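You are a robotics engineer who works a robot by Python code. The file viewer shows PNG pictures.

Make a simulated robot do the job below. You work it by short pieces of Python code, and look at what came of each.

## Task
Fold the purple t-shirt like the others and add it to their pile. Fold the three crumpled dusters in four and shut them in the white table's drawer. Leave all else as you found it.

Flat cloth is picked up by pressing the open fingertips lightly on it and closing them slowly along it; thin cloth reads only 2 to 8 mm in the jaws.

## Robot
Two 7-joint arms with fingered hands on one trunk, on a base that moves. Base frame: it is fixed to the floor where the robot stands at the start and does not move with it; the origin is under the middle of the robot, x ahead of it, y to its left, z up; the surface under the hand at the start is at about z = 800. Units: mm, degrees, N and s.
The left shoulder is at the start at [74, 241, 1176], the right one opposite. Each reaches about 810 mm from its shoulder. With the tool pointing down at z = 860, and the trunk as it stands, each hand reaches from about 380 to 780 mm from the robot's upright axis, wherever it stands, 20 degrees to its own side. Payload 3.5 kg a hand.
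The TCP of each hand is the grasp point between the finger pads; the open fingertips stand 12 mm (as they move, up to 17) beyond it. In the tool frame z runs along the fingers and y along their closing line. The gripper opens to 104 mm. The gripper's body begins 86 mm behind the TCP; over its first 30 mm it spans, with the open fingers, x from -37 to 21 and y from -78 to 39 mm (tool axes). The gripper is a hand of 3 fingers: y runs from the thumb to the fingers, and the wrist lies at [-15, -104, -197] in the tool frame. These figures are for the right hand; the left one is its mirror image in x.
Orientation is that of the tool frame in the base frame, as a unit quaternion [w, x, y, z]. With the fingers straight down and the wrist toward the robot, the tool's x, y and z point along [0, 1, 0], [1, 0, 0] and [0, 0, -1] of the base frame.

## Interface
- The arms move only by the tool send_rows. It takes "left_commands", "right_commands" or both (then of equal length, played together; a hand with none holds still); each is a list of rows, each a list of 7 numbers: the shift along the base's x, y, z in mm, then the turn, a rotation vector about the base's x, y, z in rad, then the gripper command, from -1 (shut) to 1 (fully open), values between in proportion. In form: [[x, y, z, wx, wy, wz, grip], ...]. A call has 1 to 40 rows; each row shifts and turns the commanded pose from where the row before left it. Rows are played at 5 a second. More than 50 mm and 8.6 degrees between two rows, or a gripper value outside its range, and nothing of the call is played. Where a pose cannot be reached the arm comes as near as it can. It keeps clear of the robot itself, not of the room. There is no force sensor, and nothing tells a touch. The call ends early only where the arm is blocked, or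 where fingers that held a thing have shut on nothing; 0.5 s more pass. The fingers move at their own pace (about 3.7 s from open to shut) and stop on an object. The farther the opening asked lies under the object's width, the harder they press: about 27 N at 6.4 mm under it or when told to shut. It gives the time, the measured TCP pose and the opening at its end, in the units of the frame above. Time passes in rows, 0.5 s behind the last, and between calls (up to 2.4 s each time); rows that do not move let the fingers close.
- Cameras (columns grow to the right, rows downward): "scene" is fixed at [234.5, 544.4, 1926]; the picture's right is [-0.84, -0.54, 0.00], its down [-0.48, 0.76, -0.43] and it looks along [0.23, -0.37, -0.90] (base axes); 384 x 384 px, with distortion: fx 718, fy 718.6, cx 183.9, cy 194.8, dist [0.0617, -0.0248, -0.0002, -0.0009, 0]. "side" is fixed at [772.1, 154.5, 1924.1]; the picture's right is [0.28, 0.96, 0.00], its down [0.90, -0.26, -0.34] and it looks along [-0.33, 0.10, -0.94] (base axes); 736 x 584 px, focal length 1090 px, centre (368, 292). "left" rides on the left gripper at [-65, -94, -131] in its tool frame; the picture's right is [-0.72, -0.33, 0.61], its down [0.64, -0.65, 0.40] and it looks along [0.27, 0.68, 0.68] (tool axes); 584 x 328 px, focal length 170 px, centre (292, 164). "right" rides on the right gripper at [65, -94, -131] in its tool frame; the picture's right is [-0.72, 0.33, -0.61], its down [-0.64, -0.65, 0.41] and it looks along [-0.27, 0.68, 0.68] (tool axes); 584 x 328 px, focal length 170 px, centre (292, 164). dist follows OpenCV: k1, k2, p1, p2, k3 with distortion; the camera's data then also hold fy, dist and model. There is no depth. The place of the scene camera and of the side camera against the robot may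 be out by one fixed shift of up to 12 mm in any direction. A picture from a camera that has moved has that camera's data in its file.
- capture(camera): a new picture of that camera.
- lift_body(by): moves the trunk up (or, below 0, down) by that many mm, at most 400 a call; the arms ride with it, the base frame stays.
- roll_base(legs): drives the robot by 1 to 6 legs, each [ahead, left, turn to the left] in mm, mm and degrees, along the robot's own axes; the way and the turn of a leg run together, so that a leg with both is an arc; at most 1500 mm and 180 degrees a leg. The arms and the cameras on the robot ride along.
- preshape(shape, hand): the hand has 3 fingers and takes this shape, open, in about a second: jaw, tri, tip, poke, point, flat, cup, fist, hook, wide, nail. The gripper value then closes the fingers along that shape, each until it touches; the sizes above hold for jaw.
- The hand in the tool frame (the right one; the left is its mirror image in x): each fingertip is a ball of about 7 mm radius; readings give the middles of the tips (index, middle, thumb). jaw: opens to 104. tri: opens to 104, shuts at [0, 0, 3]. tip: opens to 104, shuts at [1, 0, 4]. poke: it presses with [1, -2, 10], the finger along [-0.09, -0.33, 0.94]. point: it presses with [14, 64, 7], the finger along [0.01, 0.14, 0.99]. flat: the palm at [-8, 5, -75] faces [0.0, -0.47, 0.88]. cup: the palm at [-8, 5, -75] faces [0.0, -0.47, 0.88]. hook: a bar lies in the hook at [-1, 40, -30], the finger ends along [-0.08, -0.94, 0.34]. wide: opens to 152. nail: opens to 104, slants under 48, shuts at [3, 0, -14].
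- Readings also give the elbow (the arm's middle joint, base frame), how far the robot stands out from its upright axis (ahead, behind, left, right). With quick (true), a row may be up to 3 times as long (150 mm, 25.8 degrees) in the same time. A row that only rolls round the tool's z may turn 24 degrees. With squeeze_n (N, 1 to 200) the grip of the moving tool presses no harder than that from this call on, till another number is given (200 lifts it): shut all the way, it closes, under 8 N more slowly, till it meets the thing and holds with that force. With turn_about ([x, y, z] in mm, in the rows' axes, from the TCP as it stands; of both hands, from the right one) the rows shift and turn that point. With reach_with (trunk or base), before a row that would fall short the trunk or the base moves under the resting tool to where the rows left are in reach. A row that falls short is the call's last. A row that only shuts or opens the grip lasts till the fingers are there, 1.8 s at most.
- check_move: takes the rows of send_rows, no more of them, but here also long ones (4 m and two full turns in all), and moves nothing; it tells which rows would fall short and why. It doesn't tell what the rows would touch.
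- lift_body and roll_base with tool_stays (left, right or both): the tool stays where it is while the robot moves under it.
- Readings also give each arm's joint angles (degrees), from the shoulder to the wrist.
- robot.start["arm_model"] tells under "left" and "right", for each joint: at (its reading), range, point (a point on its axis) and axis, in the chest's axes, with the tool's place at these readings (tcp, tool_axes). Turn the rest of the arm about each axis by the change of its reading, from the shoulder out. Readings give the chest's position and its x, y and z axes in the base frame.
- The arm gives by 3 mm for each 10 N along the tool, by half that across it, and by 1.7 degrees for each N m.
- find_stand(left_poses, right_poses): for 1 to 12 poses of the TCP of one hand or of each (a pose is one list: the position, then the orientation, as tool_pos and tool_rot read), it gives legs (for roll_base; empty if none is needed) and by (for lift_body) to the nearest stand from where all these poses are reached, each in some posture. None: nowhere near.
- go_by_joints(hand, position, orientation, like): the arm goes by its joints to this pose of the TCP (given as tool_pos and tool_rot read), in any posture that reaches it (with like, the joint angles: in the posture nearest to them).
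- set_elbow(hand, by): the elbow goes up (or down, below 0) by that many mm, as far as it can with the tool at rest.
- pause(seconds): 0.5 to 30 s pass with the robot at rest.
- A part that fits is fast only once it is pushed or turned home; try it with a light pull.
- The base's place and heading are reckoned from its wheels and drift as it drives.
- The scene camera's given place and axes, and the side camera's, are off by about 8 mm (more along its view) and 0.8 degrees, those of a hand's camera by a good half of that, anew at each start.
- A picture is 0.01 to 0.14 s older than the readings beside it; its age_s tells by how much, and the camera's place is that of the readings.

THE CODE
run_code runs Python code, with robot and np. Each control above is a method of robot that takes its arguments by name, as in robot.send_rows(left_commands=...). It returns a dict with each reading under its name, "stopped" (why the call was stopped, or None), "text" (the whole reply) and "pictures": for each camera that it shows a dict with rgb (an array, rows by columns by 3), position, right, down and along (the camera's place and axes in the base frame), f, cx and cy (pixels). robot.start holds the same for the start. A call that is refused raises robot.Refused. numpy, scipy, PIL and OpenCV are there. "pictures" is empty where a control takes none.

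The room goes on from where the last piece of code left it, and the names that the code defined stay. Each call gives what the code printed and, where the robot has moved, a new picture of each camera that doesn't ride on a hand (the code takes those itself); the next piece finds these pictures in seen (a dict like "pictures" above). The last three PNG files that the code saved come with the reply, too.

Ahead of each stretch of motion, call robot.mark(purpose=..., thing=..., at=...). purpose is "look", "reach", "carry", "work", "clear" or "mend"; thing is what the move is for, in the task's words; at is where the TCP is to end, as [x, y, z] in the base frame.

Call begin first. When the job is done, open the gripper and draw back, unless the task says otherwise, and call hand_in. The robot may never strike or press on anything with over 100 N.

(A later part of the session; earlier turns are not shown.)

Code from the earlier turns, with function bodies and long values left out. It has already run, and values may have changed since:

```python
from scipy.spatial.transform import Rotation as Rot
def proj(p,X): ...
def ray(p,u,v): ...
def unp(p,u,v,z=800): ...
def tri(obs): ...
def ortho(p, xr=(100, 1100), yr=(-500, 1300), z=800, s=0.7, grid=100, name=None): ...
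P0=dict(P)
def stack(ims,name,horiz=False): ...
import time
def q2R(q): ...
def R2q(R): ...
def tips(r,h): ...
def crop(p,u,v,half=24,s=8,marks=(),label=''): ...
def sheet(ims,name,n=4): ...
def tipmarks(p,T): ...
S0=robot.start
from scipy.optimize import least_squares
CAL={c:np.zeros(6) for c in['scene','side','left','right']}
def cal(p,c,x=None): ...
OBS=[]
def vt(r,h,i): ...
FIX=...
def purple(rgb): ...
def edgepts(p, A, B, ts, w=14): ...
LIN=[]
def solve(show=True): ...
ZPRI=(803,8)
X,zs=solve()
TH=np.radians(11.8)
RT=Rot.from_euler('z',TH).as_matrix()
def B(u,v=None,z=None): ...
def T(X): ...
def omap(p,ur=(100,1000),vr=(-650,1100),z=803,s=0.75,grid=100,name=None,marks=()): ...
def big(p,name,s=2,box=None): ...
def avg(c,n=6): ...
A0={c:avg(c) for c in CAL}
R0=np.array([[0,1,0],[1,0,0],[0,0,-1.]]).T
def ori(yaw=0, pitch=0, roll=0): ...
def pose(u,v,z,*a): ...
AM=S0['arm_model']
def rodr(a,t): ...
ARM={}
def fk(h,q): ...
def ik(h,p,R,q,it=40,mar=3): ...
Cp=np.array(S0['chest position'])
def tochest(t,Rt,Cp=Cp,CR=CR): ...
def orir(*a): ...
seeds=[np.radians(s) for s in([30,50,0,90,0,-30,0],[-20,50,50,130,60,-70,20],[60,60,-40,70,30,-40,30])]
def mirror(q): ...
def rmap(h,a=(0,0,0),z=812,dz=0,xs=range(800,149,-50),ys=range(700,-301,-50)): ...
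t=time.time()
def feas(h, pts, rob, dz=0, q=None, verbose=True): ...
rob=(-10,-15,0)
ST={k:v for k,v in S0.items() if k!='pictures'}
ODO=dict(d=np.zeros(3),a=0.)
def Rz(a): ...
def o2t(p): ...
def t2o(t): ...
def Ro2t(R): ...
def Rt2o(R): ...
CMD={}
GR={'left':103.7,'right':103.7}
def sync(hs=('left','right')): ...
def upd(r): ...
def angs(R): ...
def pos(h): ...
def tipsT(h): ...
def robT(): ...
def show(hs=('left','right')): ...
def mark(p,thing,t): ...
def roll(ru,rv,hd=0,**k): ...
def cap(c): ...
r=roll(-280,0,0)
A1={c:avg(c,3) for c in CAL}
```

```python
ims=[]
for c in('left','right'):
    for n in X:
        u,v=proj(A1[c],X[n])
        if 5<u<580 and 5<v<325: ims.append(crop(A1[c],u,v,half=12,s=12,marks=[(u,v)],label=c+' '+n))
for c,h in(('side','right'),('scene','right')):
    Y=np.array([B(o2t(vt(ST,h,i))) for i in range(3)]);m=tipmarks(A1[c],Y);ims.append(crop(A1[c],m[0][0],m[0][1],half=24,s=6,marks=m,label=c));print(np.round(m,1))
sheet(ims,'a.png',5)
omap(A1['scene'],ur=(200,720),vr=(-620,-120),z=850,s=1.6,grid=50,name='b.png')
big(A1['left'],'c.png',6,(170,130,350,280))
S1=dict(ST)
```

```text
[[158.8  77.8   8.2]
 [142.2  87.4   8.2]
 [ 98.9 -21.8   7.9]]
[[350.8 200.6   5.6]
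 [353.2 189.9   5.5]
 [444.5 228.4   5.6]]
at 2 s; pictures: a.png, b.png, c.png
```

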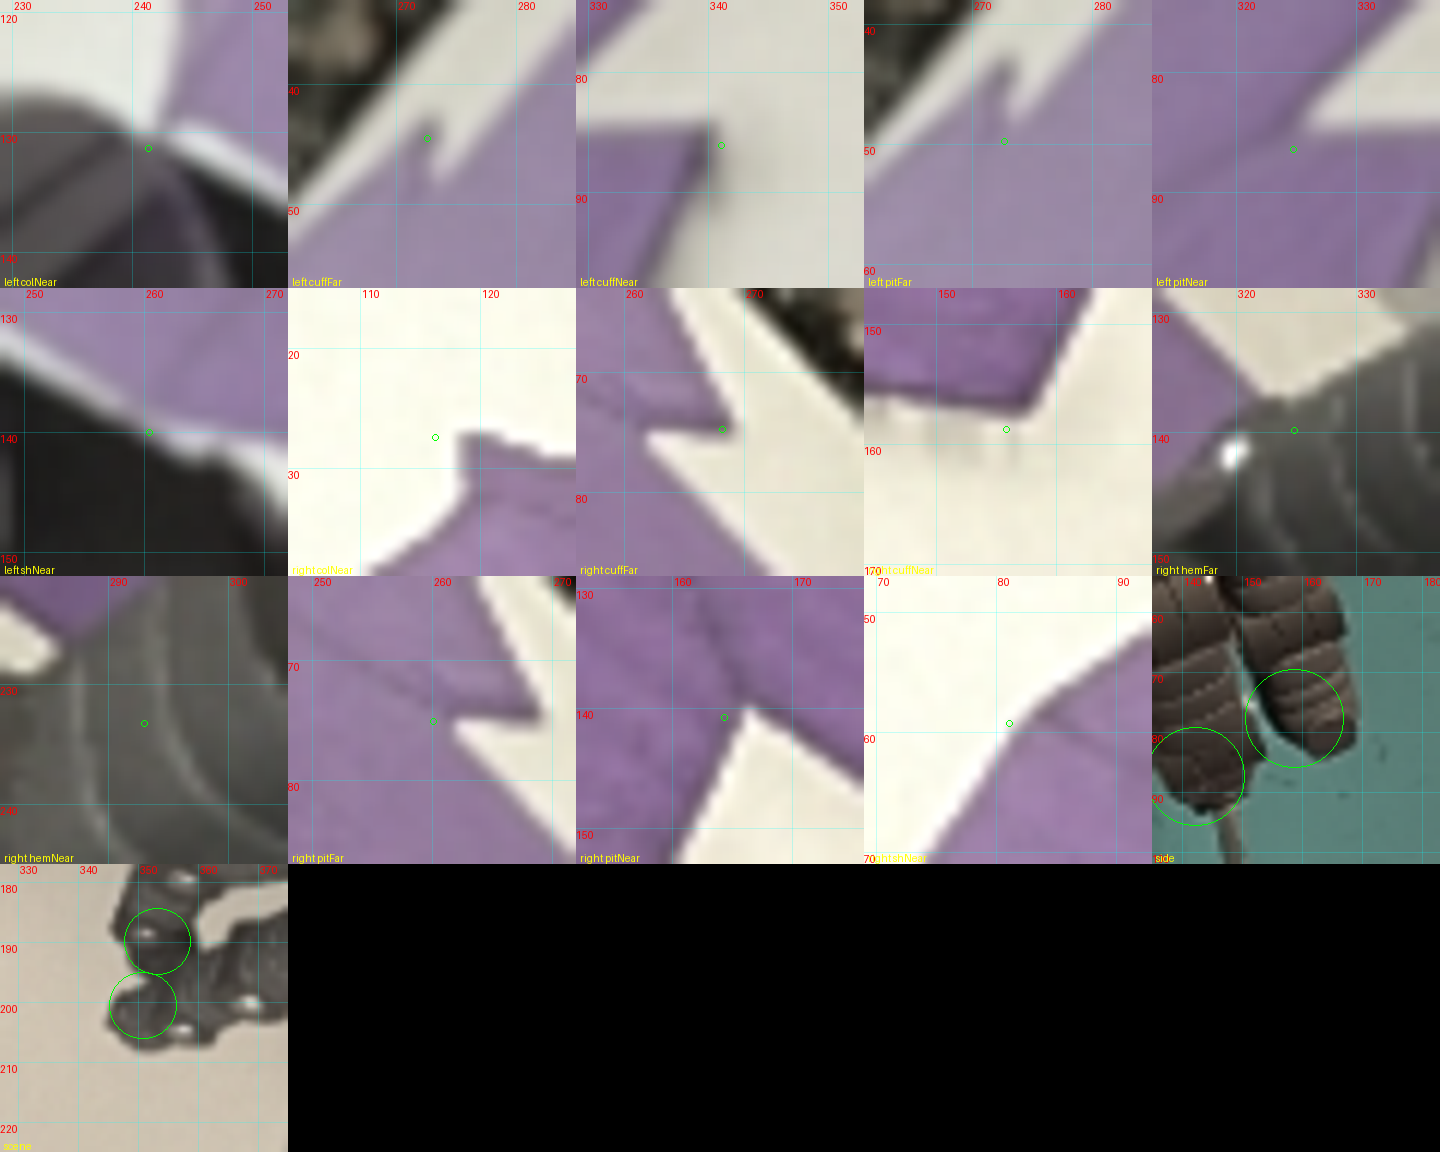

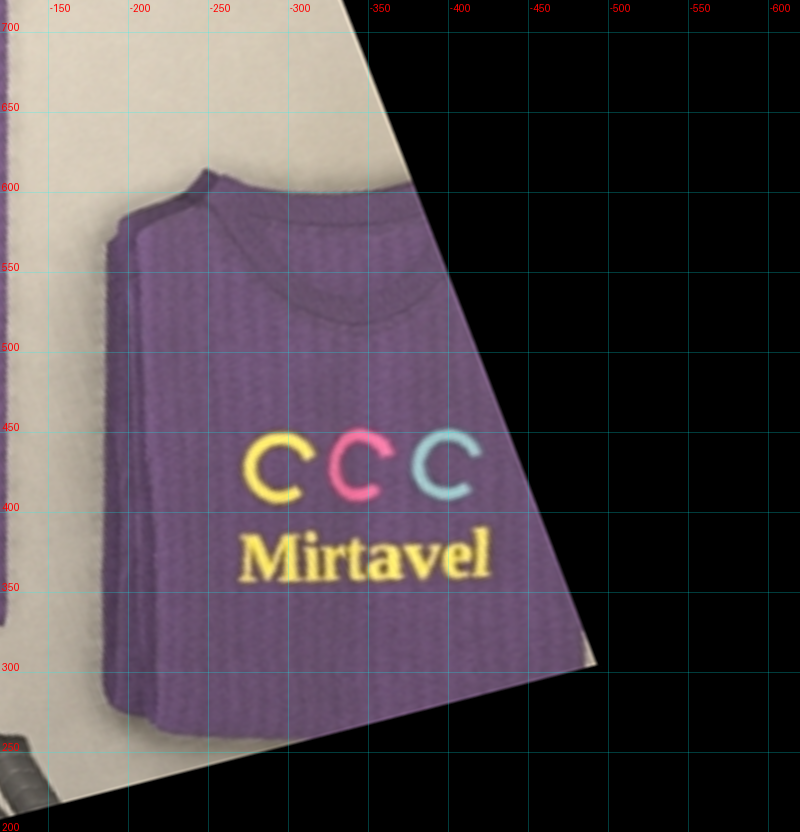

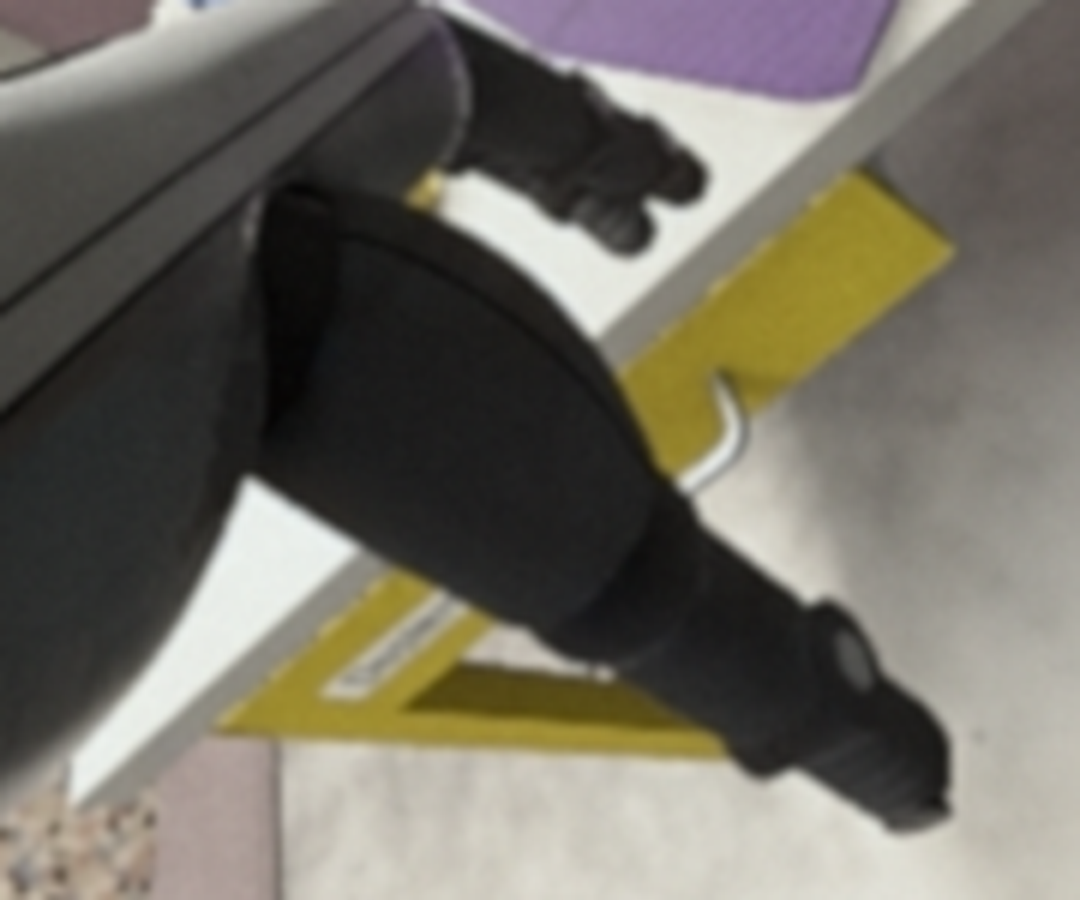

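```python
STAND={0:np.zeros(3),1:np.zeros(3)};CUR=[1]
def applyodo(p,o):
    M=Rz(o[2]);q=dict(p);q['position']=M@p['position']+B(o[0],o[1],0)
    for k in('right','down','along'):q[k]=M@p[k]
    return q
def setodo(): ODO['d']=np.array([*STAND[CUR[0]][:2],0]);ODO['a']=STAND[CUR[0]][2]
def cook(raw,c,C=None,S=None):
    p=cal(raw,c,None if C is None else C[c])
    if c in('left','right'):p=applyodo(p,(S or STAND)[raw.get('stand',0)])
    p['raw']=raw;p['cam']=c;return p
def cap(c):
    raw=dict(robot.capture(camera=c)['pictures'][c]);raw['stand']=CUR[0];return cook(raw,c)
def solve(show=True):
    names=sorted({o[2] for o in OBS}); cams=list(CAL);sts=[s for s in STAND if s]
    x0=np.concatenate([CAL[c] for c in cams]+[[803.]]+[STAND[s] for s in sts]+[next(unp(cook(o[1],o[0]),o[3],o[4],803) for o in OBS if o[2]==n) for n in names]);k0=25+3*len(sts)
    def un(x):
        S={0:np.zeros(3)};S.update(zip(sts,x[25:k0].reshape(-1,3)))
        return {c:x[6*i:6*i+6] for i,c in enumerate(cams)},x[24],S,dict(zip(names,x[k0:].reshape(-1,3)))
    def f(x):
        C,zs,S,X=un(x);r=[];cache={}
        def ck(p,c):
            if id(p) not in cache:cache[id(p)]=cook(p,c,C,S)
            return cache[id(p)]
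        for c in cams:
            k=1 if c in('scene','side') else .55
            r+=list(C[c][:3]/(np.array([8,8,12]) if k==1 else np.array([3,3,5.])))+list(C[c][3:]/(.6*k))
        for s in sts:r+=list((S[s]-S[s-1])/[6,6,.6])
        r.append((zs-ZPRI[0])/ZPRI[1])
        for n in names:
            if not n.startswith('_'): r.append((X[n][2]-zs)/1.)
        for c,p,n,u,v,s in OBS: r+=list((proj(ck(p,c),X[n])-[u,v])/s)
        for c,p,Y,u,v,s in FIX:
            o=S[p.get('stand',0)];r+=list((proj(ck(p,c),Rz(o[2])@Y+B(o[0],o[1],0))-[u,v])/s)
        for c,p,n1,n2,u,v in LIN:
            Y=unp(ck(p,c),u,v,zs);d=X[n2]-X[n1];d=d[:2]/np.linalg.norm(d[:2]);e=(Y-X[n1])[:2];r.append((d[0]*e[1]-d[1]*e[0])/2.)
        return np.array(r)
    s=least_squares(f,x0,loss='soft_l1',f_scale=2);C,zs,S,X=un(s.x);CAL.update(C);STAND.update(S);setodo()
    if show:
        print('zs',zs,'rms',np.sqrt(np.mean(s.fun**2)),'sd z',np.sqrt(np.linalg.inv(s.jac.T@s.jac)[24,24]))
        for c in cams:print(c,CAL[c].round(2))
        print({k:v.round(2) for k,v in STAND.items()})
        for n in names:print(n,T(X[n]).round(1),end='; ')
    return X,zs
RW={c:cap(c)['raw'] for c in CAL}
for c,n,u,v in[('left','cuffFar',273.3,42.8),('left','cuffNear',340.6,84.2),('left','pitFar',273,48.5),('left','pitNear',325.5,84.8),('right','colNear',118,27),('right','cuffFar',269.5,75.2),('right','cuffNear',157.7,158),('right','pitFar',261.3,74.8),('right','pitNear',166.2,139.5),('right','shNear',82.5,58)]:
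    OBS.append((c,RW[c],n,u,v,.6))
FIX+=[('side',RW['side'],vt(S1,'right',0),163,77,2.5),('scene',RW['scene'],vt(S1,'right',0),350,202.5,1.5)]
X,zs=solve()
A1={c:cap(c) for c in CAL}
print('\ntip',T(unp(A1['side'],426,50,zs)),T(unp(A1['right'],37,137,zs)),T(unp(A1['left'],313,146,zs)))
print('table',[T(unp(A1['side'],u,v,800)).round() for u,v in[(2,252),(240,140),(465,36)]],T(unp(A1['left'],182,264,800)).round())
# pile height from the print
Y,e=tri([(A1['scene'],311,84),(A1['right'],333,245)]);print(T(Y),e)
sheet([crop(A1['scene'],315,70,half=30,s=8),crop(A1['right'],345,245,half=30,s=8),crop(cook(P0['right'],'right'),315,305,half=30,s=8)],'a.png')
```

```text
zs 804.9839827319594 rms 0.530660683287217 sd z 2.226609186498375
scene [ 3.75  6.43  0.53 -0.62  0.17 -0.43]
side [-3.03 -0.36  5.37 -0.43 -0.06  0.34]
left [ -0.29  -2.56 -11.28   0.03   0.15  -0.05]
right [-2.78 -0.   -3.01 -0.18 -0.29  0.07]
{0: array([0., 0., 0.]), 1: array([-1.3 ,  1.57,  0.14])}
colNear [499.8 555.6 805.1]; cuffFar [876.9 248.4 805.4]; cuffNear [281.3 246.4 805.6]; hemFar [ 827.3 -150.4  804.9]; hemNear [ 327.5 -149.7  804.9]; pitFar [827.4 267.6 804.8]; pitNear [326.7 266.9 805.2]; shNear [365.7 494.2 804.9]; 
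tip [196.15936743 380.63142146 804.98398273] [198.25484263 382.01408882 804.98398273] [195.34352908 379.59500442 804.98398273]
table [array([ 196., -157.,  800.]), array([196., 136., 800.]), array([199., 433., 800.])] [198. 898. 800.]
[ 375.1526014  -302.02695351  810.0831456 ] [7.357998175676715, 7.357998175676701]
at 2 s; pictures: a.png
```

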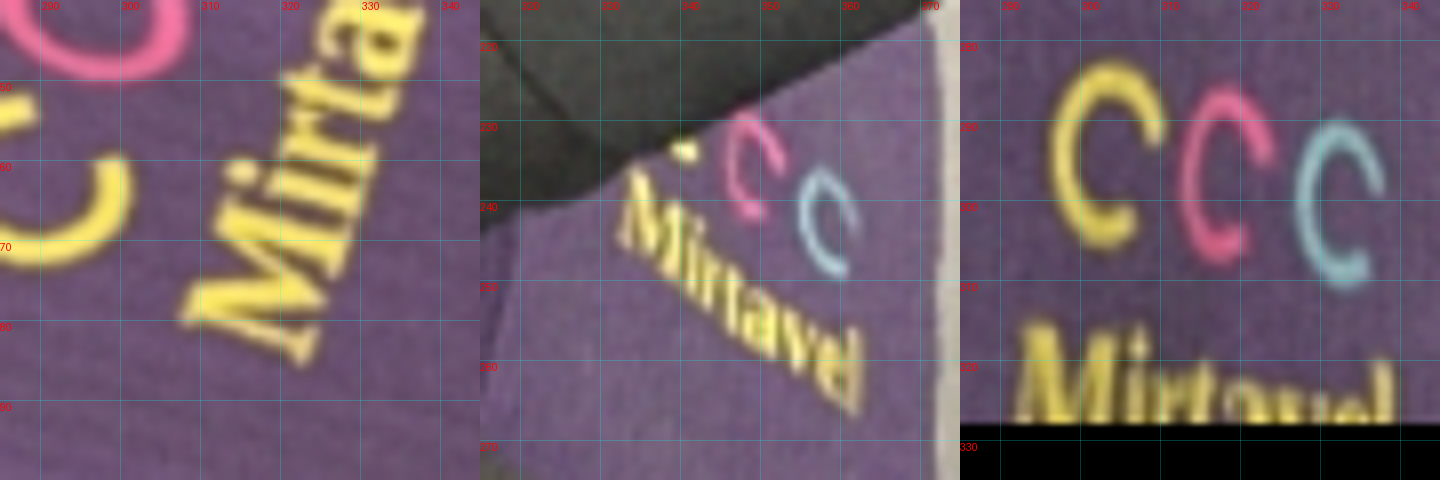

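```python
print('pile',[ (T(a).round(),np.round(b,1)) for a,b in[tri([(A1['scene'],307.5,80),(A1['right'],334.5,235.5),(cook(P0['right'],'right'),293,315.7)]),tri([(A1['scene'],323,85.7),(A1['right'],332,244.5)])]])
from scipy.spatial.transform import Slerp
from scipy.ndimage import gaussian_filter1d
def W(u,v,z,yaw=0,pitch=0,roll=0,w=None): return dict(p=np.array([u,v,z],float),R=orir(yaw,pitch,roll),w=w)
def g_of(w): return float(np.clip(2*w/104-1,-1,1))
def plan(L=None,R=None,step=40,ang=7.5,ns=None,smooth=.8):
    H={h:w for h,w in(('left',L),('right',R)) if w};K={}
    for h,ws in H.items():
        k=[(CMD[h][0],CMD[h][1],GR[h])]
        for w in ws:k.append((t2o(w['p']),Rt2o(w['R']),k[-1][2] if w['w'] is None else w['w']))
        K[h]=k
    nseg=len(next(iter(H.values())));N=[]
    steps=step if np.ndim(step) else [step]*nseg
    for i in range(nseg):
        n=1
        for k in K.values():
            n=max(n,np.linalg.norm(k[i+1][0]-k[i][0])/steps[i],np.degrees(Rot.from_matrix(k[i+1][1]@k[i][1].T).magnitude())/ang)
        N.append(max(int(np.ceil(n-1e-6)),(ns[i] or 1) if ns else 1))
    out={};path={}
    for h,k in K.items():
        Ps=[k[0][0]];Rs=[k[0][1]];Ws=[k[0][2]]
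        for i,n in enumerate(N):
            rv=Rot.from_matrix(k[i+1][1]@k[i][1].T).as_rotvec()
            for j in range(1,n+1):
                t=j/n;Ps.append(k[i][0]*(1-t)+k[i+1][0]*t);Rs.append(Rot.from_rotvec(rv*t).as_matrix()@k[i][1]);Ws.append(k[i][2]*(1-t)+k[i+1][2]*t)
        Ps=np.array(Ps)
        if smooth and len(Ps)>3:
            Q=Ps.copy();Q[1:-1]=Ps[1:-1]*(1-.5*smooth)+(Ps[2:]+Ps[:-2])*.25*smooth;Ps=Q
        out[h]=[list(map(float,np.r_[Ps[j]-Ps[j-1],Rot.from_matrix(Rs[j]@Rs[j-1].T).as_rotvec(),g_of(Ws[j])])) for j in range(1,len(Ps))]
        path[h]=(Ps,Rs,Ws)
    return out,path
def chk(L=None,R=None,**k):
    out,_=plan(L,R,**k);n=len(next(iter(out.values())))
    if n>40:
        k=dict(k);k['step']=np.array(k.get('step',40))*n/34;k['ang']=k.get('ang',7.5)*n/34;k['ns']=None;out,_=plan(L,R,**k)
    t=robot.check_move(**{h+'_commands':v for h,v in out.items()})['text'];t='\n'.join(l for l in t.split('\n') if 'fingertips at' not in l);print(n,'rows:',t);return 'short' not in t or 'none' in t
def go(L=None,R=None,quiet=False,extra={},**k):
    out,path=plan(L,R,**k);n=len(next(iter(out.values())))
    for a in range(0,n,40):
        r=upd(robot.send_rows(**{h+'_commands':v[a:a+40] for h,v in out.items()},**extra))
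        for h in out:
            e=min(a+40,n);CMD[h]=(path[h][0][e],path[h][1][e]);GR[h]=path[h][2][e]
        if r['stopped']:
            print('STOPPED',r['text']);sync(list(out));break
    if not quiet:show(list(out))
    return r
L=[W(170,388,890,w=42),W(236,380,838,w=42)];R=[W(330,-100,920,w=42),W(358,-130,838,w=42)]
chk(L+[W(236,380,812),W(130,380,850,-10),W(20,380,870,-25),W(220,380,1000,-10),W(420,380,830,0,15)],R+[W(358,-130,812),W(250,-130,840),W(140,-130,850),W(220,-130,900),W(310,-130,830)])
mark('reach','purple t-shirt',(236,380,838))
r=go(L,R,ns=[9,4]);print(r['text'])
A2={c:cap(c) for c in CAL}
stack([big(A2['left'],None,1.5),big(A2['right'],None,1.5)],'a.png')
```

```text
pile [(array([ 386., -276.,  843.]), array([0.7, 0.8, 1.3])), (array([ 356., -278.,  839.]), array([0.3, 0.3]))]
30 rows: every row is in reach
t 5.4 stopped None rob [-283.3    0.3   -0.5] chest z 1179.2
  left [236.1 379.9 838.7] [0.1 0.2 0.1] w 40.0 err [ 0.1 -0.1  0.7] tipz [834.6 834.3 835.8] q [-56 119  28 105  39 -27  81]
  right [ 357.6 -129.8  837.8] [-0.4 -0.   0. ] w 41.9 err [-0.4  0.2 -0.2] tipz [834.1 833.  834.5] q [ 85  24 -95  75  46 -57  67]
time: 5.4
left_tool_pos: [156.0, 418.5, 838.7]
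left_tool_rot: [0.0, 0.631, 0.776, 0.002]
left_grip_width: 40.0
left_shape: jaw
left_fingertips: [[-6.3, 24.0, 4.2], [10.9, 25.9, 4.5], [-0.9, -26.7, 2.8]]
left_joint angles: [-56.3, 118.9, 27.5, 105.4, 39.3, -27.4, 80.6]
left_elbow: [-150.0, 475.0, 1220.0]
right_tool_pos: [378.0, -56.1, 837.8]
right_tool_rot: [0.0, 0.634, 0.773, 0.0]
right_grip_width: 41.9
right_shape: jaw
right_fingertips: [[5.9, 25.3, 3.7], [-11.1, 27.1, 4.8], [0.1, -30.0, 3.3]]
right_joint angles: [84.8, 24.3, -95.2, 75.3, 45.6, -57.1, 66.9]
right_elbow: [135.0, -321.0, 1105.0]
left joints allow a turn about the tool's z of: [80.0, -90.0]
right joints allow a turn about the tool's z of: [70.0, -70.0]
trunk travel left (down, up): [-273.0, 481.0]
robot x, y, heading: [-275.9, -58.2, 11.2]
stands out: [700.0, 240.0, 570.0, 410.0]
chest position: [-223.2, -46.9, 1179.2]
chest axes: [[0.9697, 0.1929, -0.1497], [-0.1951, 0.9808, -0.0001], [0.1468, 0.0293, 0.9887]]
at 5 s; pictures: scene, side, a.png
```

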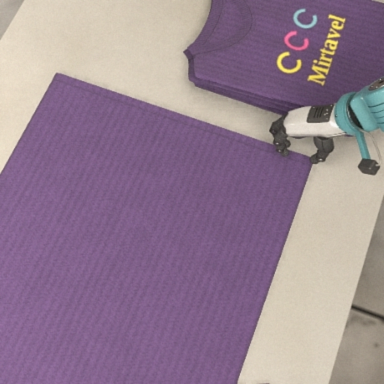

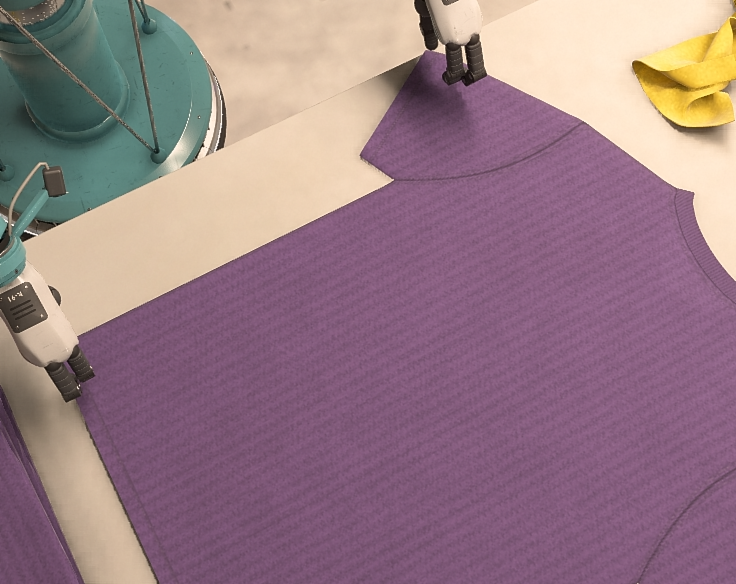

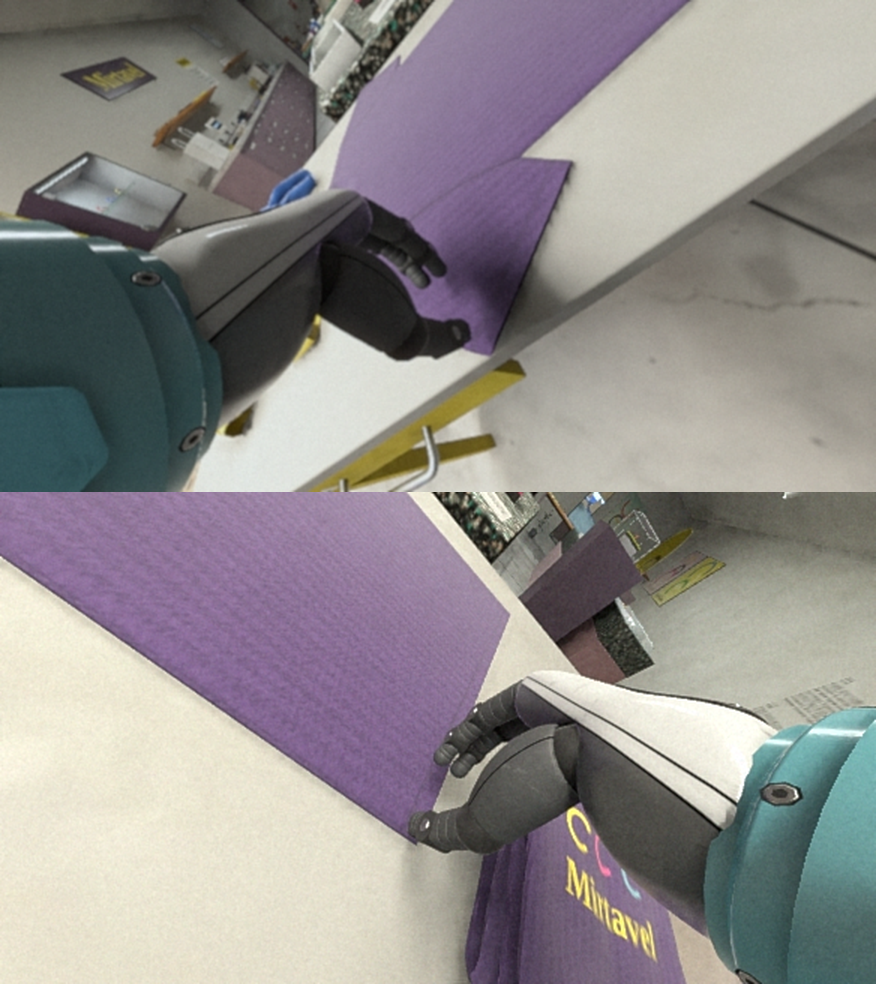

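```python
stack([omap(A2['left'],ur=(150,350),vr=(230,480),z=805,s=3,grid=50,marks=tipsT('left')),omap(A2['right'],ur=(280,480),vr=(-230,20),z=805,s=3,grid=50,marks=tipsT('right')),],'a.png',True)
print(tipsT('left').round(),tipsT('right').round())
```

```text
[[260. 374. 835.]
 [262. 391. 834.]
 [209. 379. 836.]] [[ 383. -124.  834.]
 [ 385. -141.  833.]
 [ 328. -129.  834.]]
at 5 s; pictures: a.png
```

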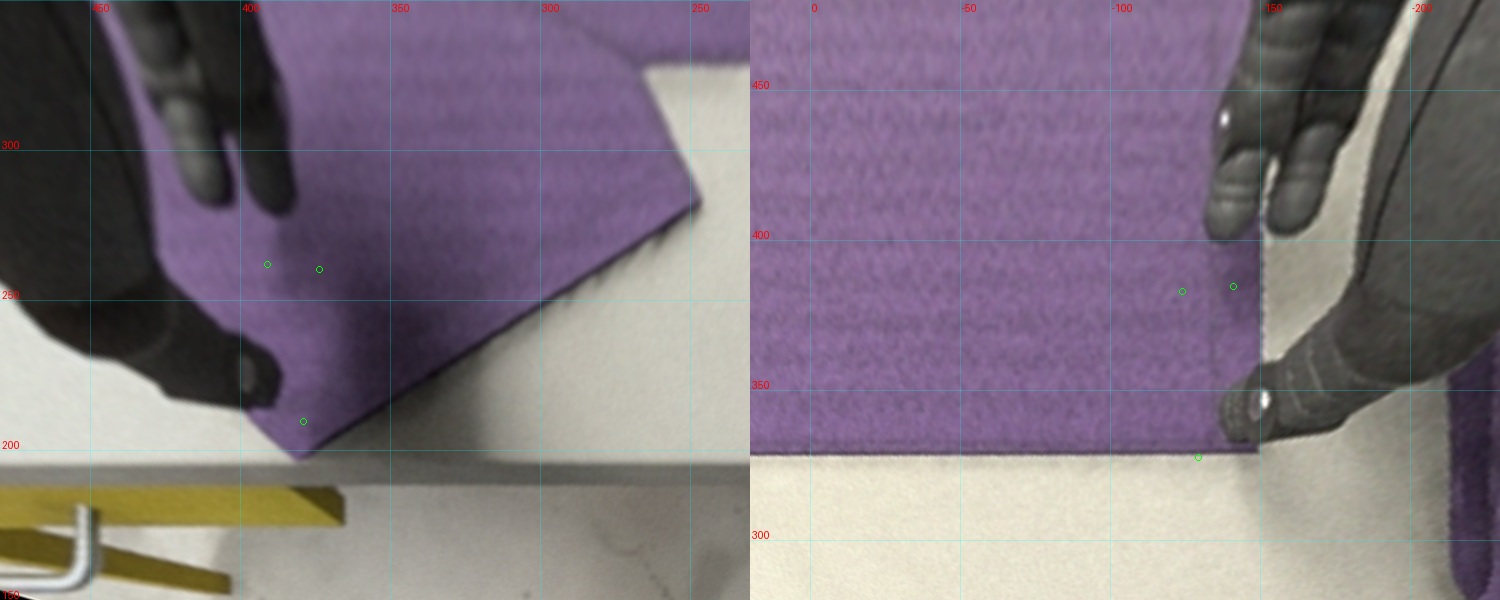

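```python
mark('reach','purple t-shirt',(236,380,812))
r=go([W(235,380,820,0,1.3),W(235,380,812,0,1.3)],[W(364,-130,820,0,1.3),W(364,-130,812,0,1.3)],step=[10,4])
print(ST['left_fingertips'],ST['right_fingertips'])
```

```text
t 6.7 stopped None rob [-283.3    0.3   -0.5] chest z 1180.4
  left [234.9 379.6 813. ] [0.  1.4 0.1] w 42.6 err [-0.1 -0.4  1. ] tipz [809.7 809.7 809.4] q [-62 121  28 103  27 -26  93]
  right [ 364.2 -129.8  813.9] [0.1 1.3 0.4] w 41.9 err [0.2 0.2 1.9] tipz [810.  811.3 810.5] q [ 82  23 -96  71  43 -53  67]
[[-6.0, 28.1, 4.0], [10.1, 27.2, 4.0], [-0.2, -29.9, 2.9]] [[5.5, 27.2, 4.5], [-10.5, 27.6, 3.1], [0.1, -29.6, 2.7]]
at 7 s; pictures: scene, side
```

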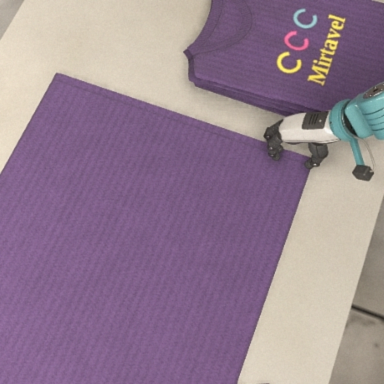

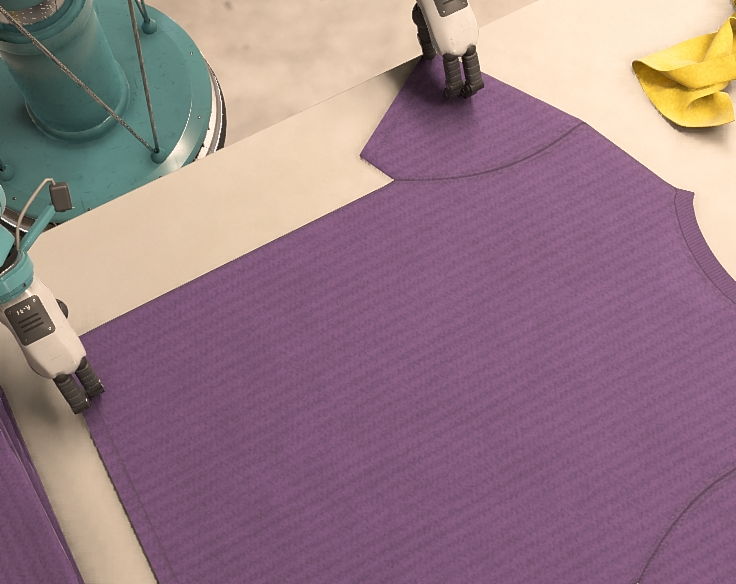

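```python
def cur(h,du=0,dv=0,dz=0,w=None):
    return dict(p=o2t(CMD[h][0])+[du,dv,dz],R=Ro2t(CMD[h][1]),w=w)
def hands(name='a.png',s=4,box=(200,110,400,290)):
    global HC
    HC={c:cap(c) for c in('left','right')}
    stack([big(HC['left'],None,s,box),big(HC['right'],None,s,(584-box[2],box[1],584-box[0],box[3]))],name,True)
mark('work','purple t-shirt',(235,380,811))
r=go([cur('left',dz=-1,w=0),cur('left',dz=-1,w=0)],[cur('right',dz=-.5,w=0),cur('right',dz=-.5,w=0)],ns=[10,2])
print(ST['left_fingertips'],ST['right_fingertips']);hands()
```

```text
t 11.0 stopped None rob [-283.3    0.3   -0.5] chest z 1180.2
  left [234.8 379.4 812.3] [0.  1.5 0. ] w 5.4 err [-0.2 -0.6  1.3] tipz [810.6 811.8 812.2] q [-62 121  28 103  26 -26  94]
  right [ 364.2 -129.4  813.4] [0.3 1.3 0.4] w 7.4 err [0.2 0.6 1.9] tipz [810.  810.3 812.3] q [ 82  23 -96  71  43 -53  67]
[[-8.5, 10.0, 2.0], [11.2, 4.7, 0.6], [-1.7, -3.2, 0.0]] [[5.9, 10.0, 3.7], [-10.6, 10.5, 3.3], [0.7, -4.4, 1.0]]
at 11 s; pictures: scene, side, a.png
```

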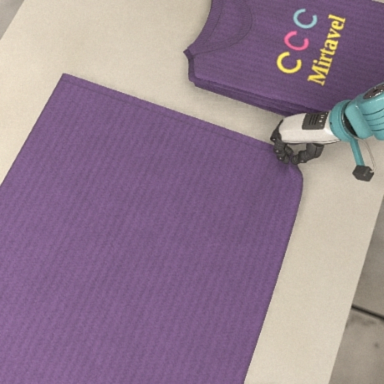

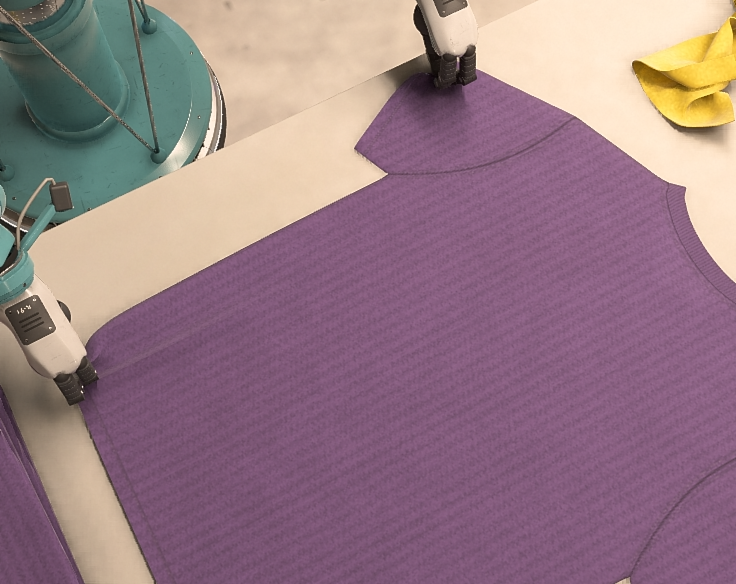

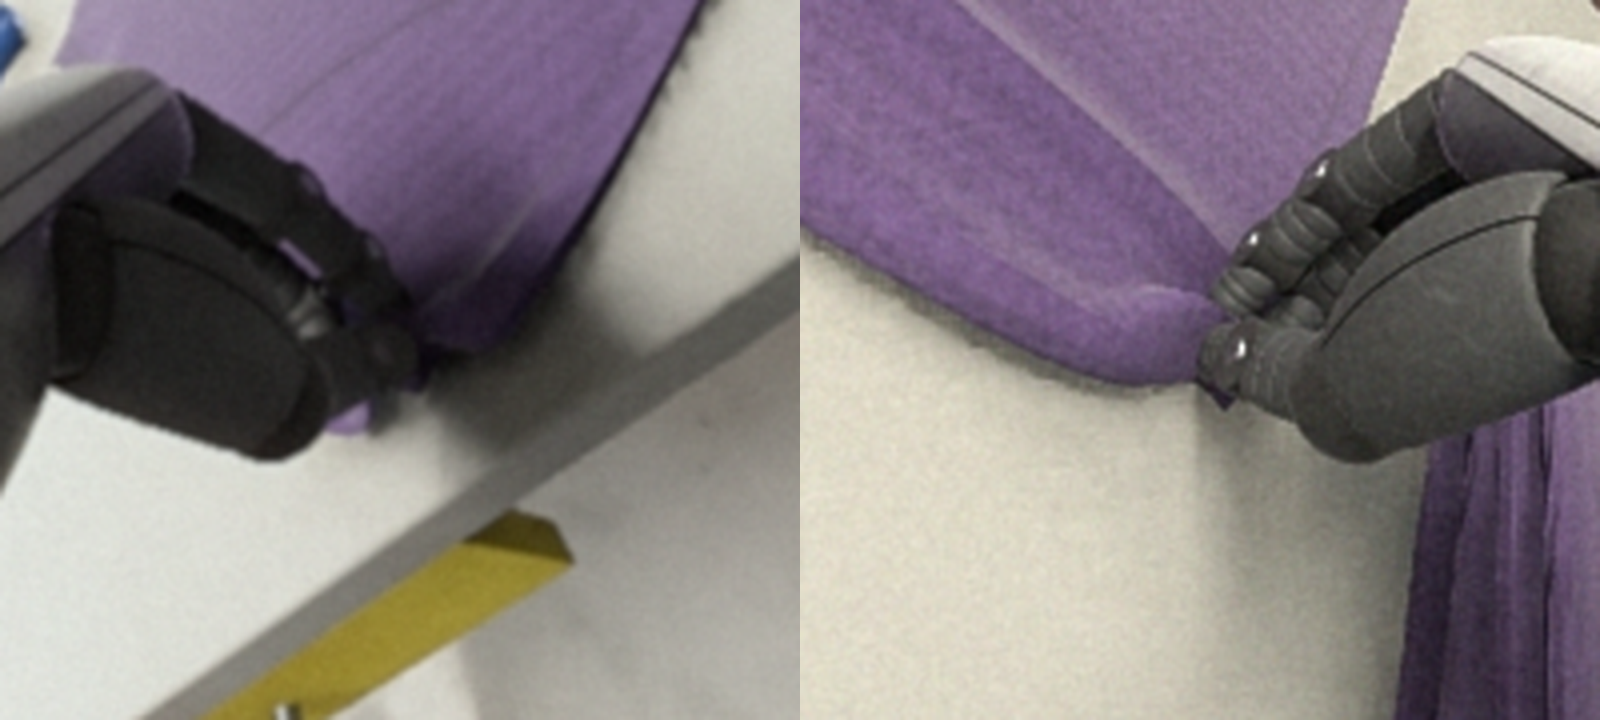

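```python
L=[W(222,380,832,0,1),W(130,380,848,-5),W(30,380,855,-15)];R=[W(351,-130,830,0,1),W(259,-130,840),W(159,-130,845)]
if chk(L,R,step=[12,22,22]):
    mark('work','purple t-shirt',(30,380,855))
    r=go(L,R,step=[12,22,22])
def maps(name='m.png',cams=('side','scene'),ur=(100,900),vr=(-520,700),s=.9,z=805,marks=()):
    global MC
    MC={c:cap(c) for c in cams}
    stack([omap(MC[c],ur=ur,vr=vr,s=s,z=z,grid=50,marks=marks) for c in cams],name)
maps();HC={c:cap(c) for c in('left','right')};stack([big(HC['left'],None,1.5),big(HC['right'],None,1.5)],'a.png')
```

```text
13 rows: every row is in reach
t 17.3 stopped None rob [-283.3    0.3   -0.5] chest z 1179.1
  left [ 30.3 379.9 855.6] [-15.1  -0.2  -0. ] w 0.6 err [ 0.3 -0.1  0.6] tipz [850.9 854.7 854.8] q [ 16 113 -58 138  -2 -20  92]
  right [ 159.7 -129.8  845.3] [0.1 0.1 0.2] w 5.1 err [0.7 0.2 0.3] tipz [843.6 841.7 844.7] q [  80   41 -100  127   28  -82   94]
at 17 s; pictures: scene, side, m.png, a.png
```

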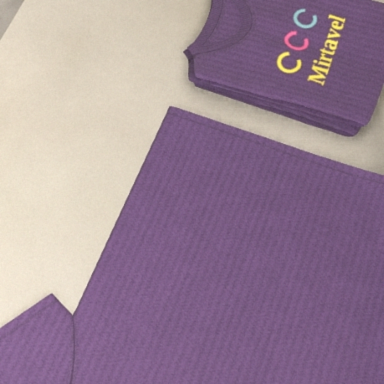

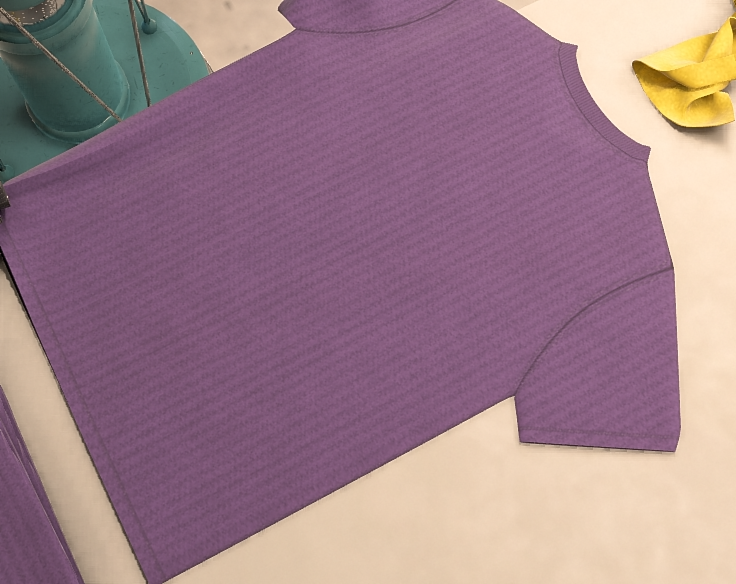

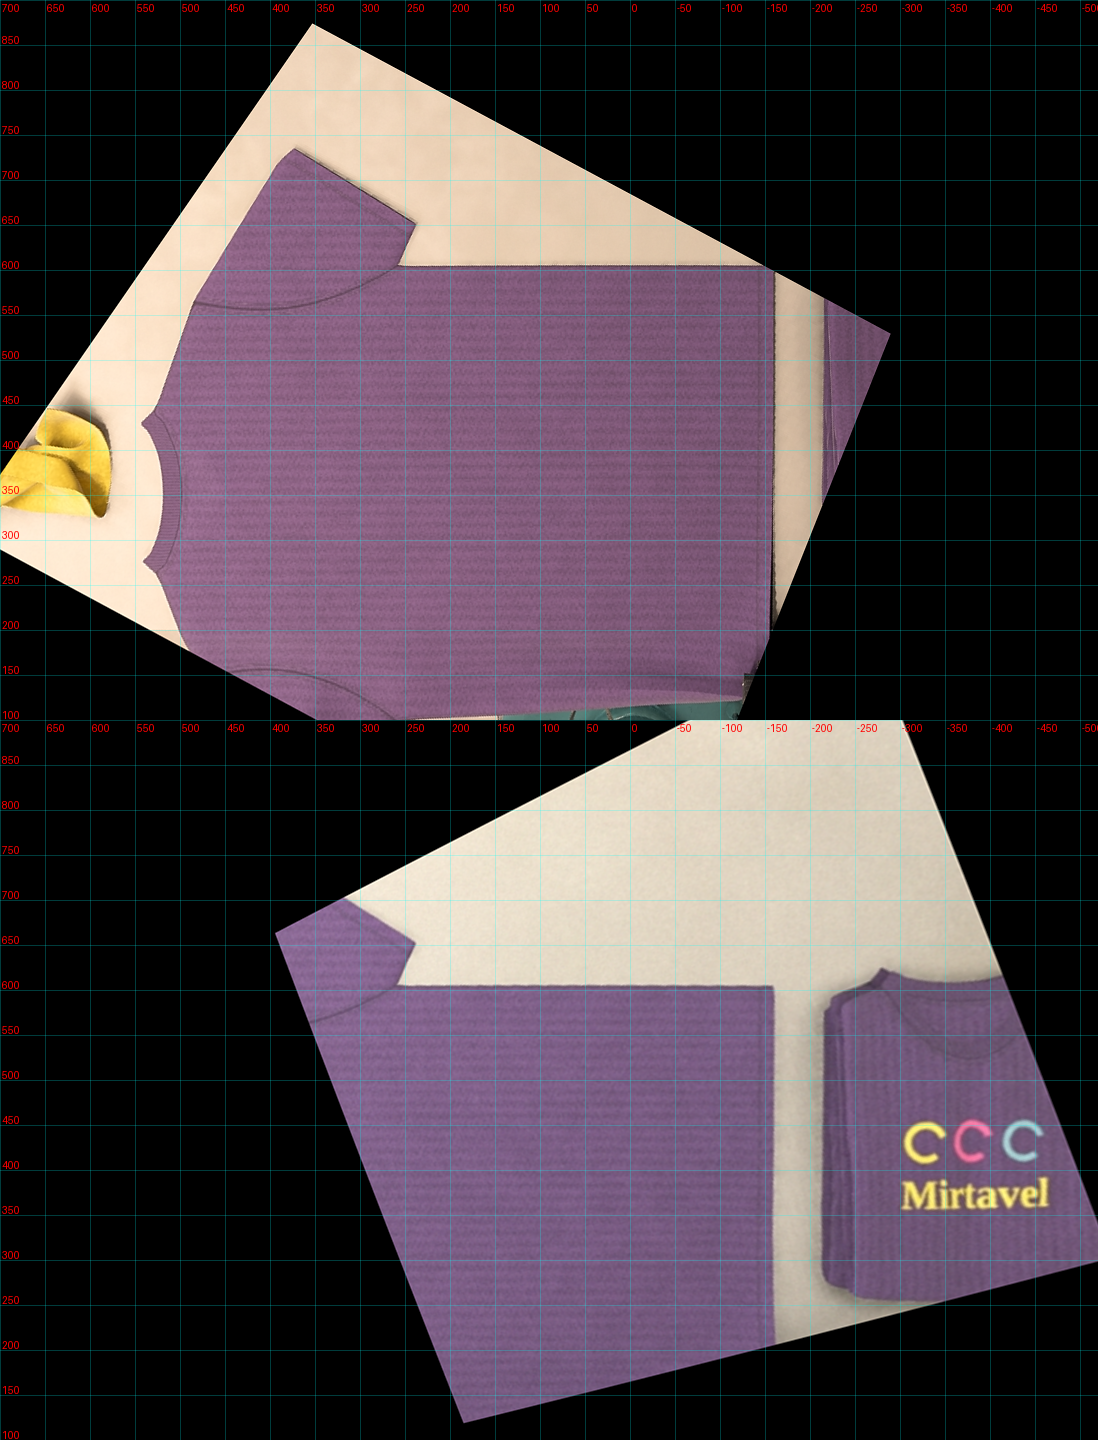

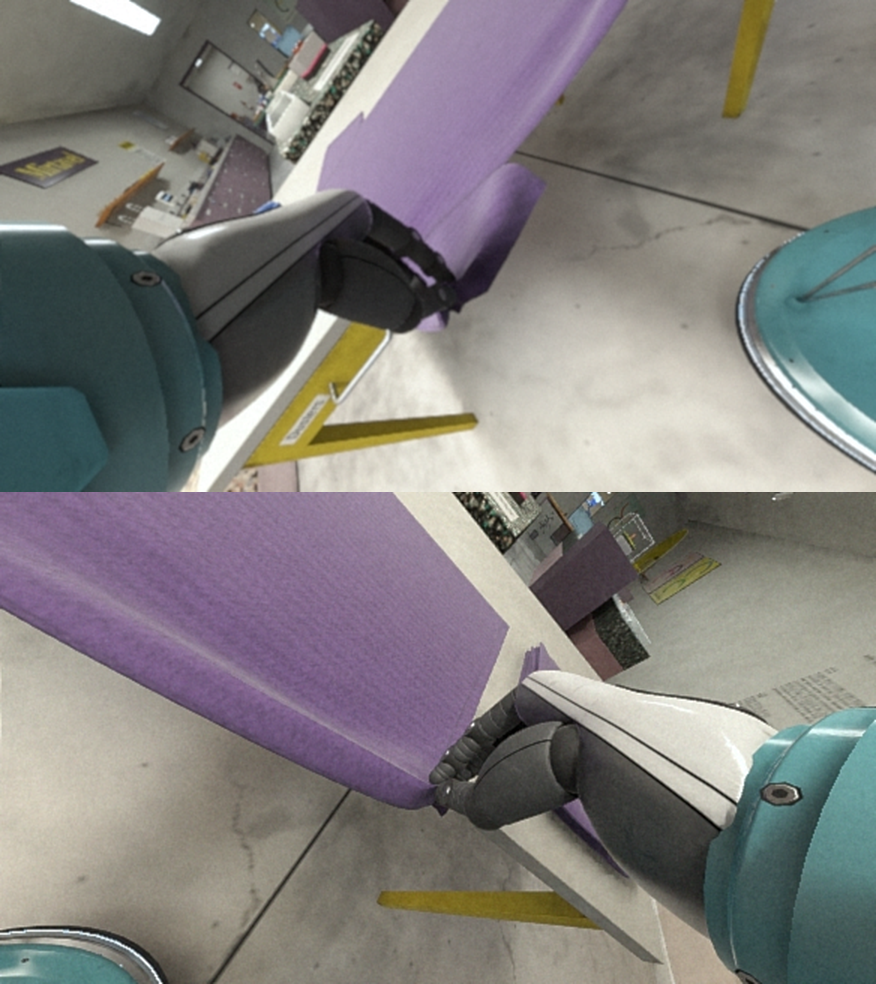

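```python
L=[W(95,378,935,-10),W(160,376,972,-6),W(225,374,982,-3),W(290,372,960),W(345,372,915),W(380,372,862),W(391,372,832)]
R=[W(180,-132,858),W(200,-134,866),W(220,-136,868),W(238,-138,862),W(252,-138,852),W(262,-138,840),W(267,-138,830)]
if chk(L,R,step=24):
    mark('work','purple t-shirt',(391,372,832))
    r=go(L,R,step=[24]*6+[12])
maps(ur=(100,800),vr=(-300,700),s=1.2,cams=('side',));HC={c:cap(c) for c in('left','right')};stack([big(HC['left'],None,1.5),big(HC['right'],None,1.5)],'a.png')
```

```text
23 rows: every row is in reach
t 23.5 stopped None rob [-283.3    0.3   -0.5] chest z 1178.8
  left [392.2 371.9 832.7] [-0.2 -0.2  0. ] w 0.6 err [ 1.2 -0.1  0.7] tipz [828.  831.8 831.9] q [ 60  35 -36  57  44 -57   7]
  right [ 267.3 -137.   829.9] [0.1 0.1 0.2] w 5.1 err [ 0.4  1.  -0.1] tipz [828.2 826.3 829.3] q [ 82  36 -96 102  35 -67  80]
at 24 s; pictures: scene, side, m.png, a.png
```

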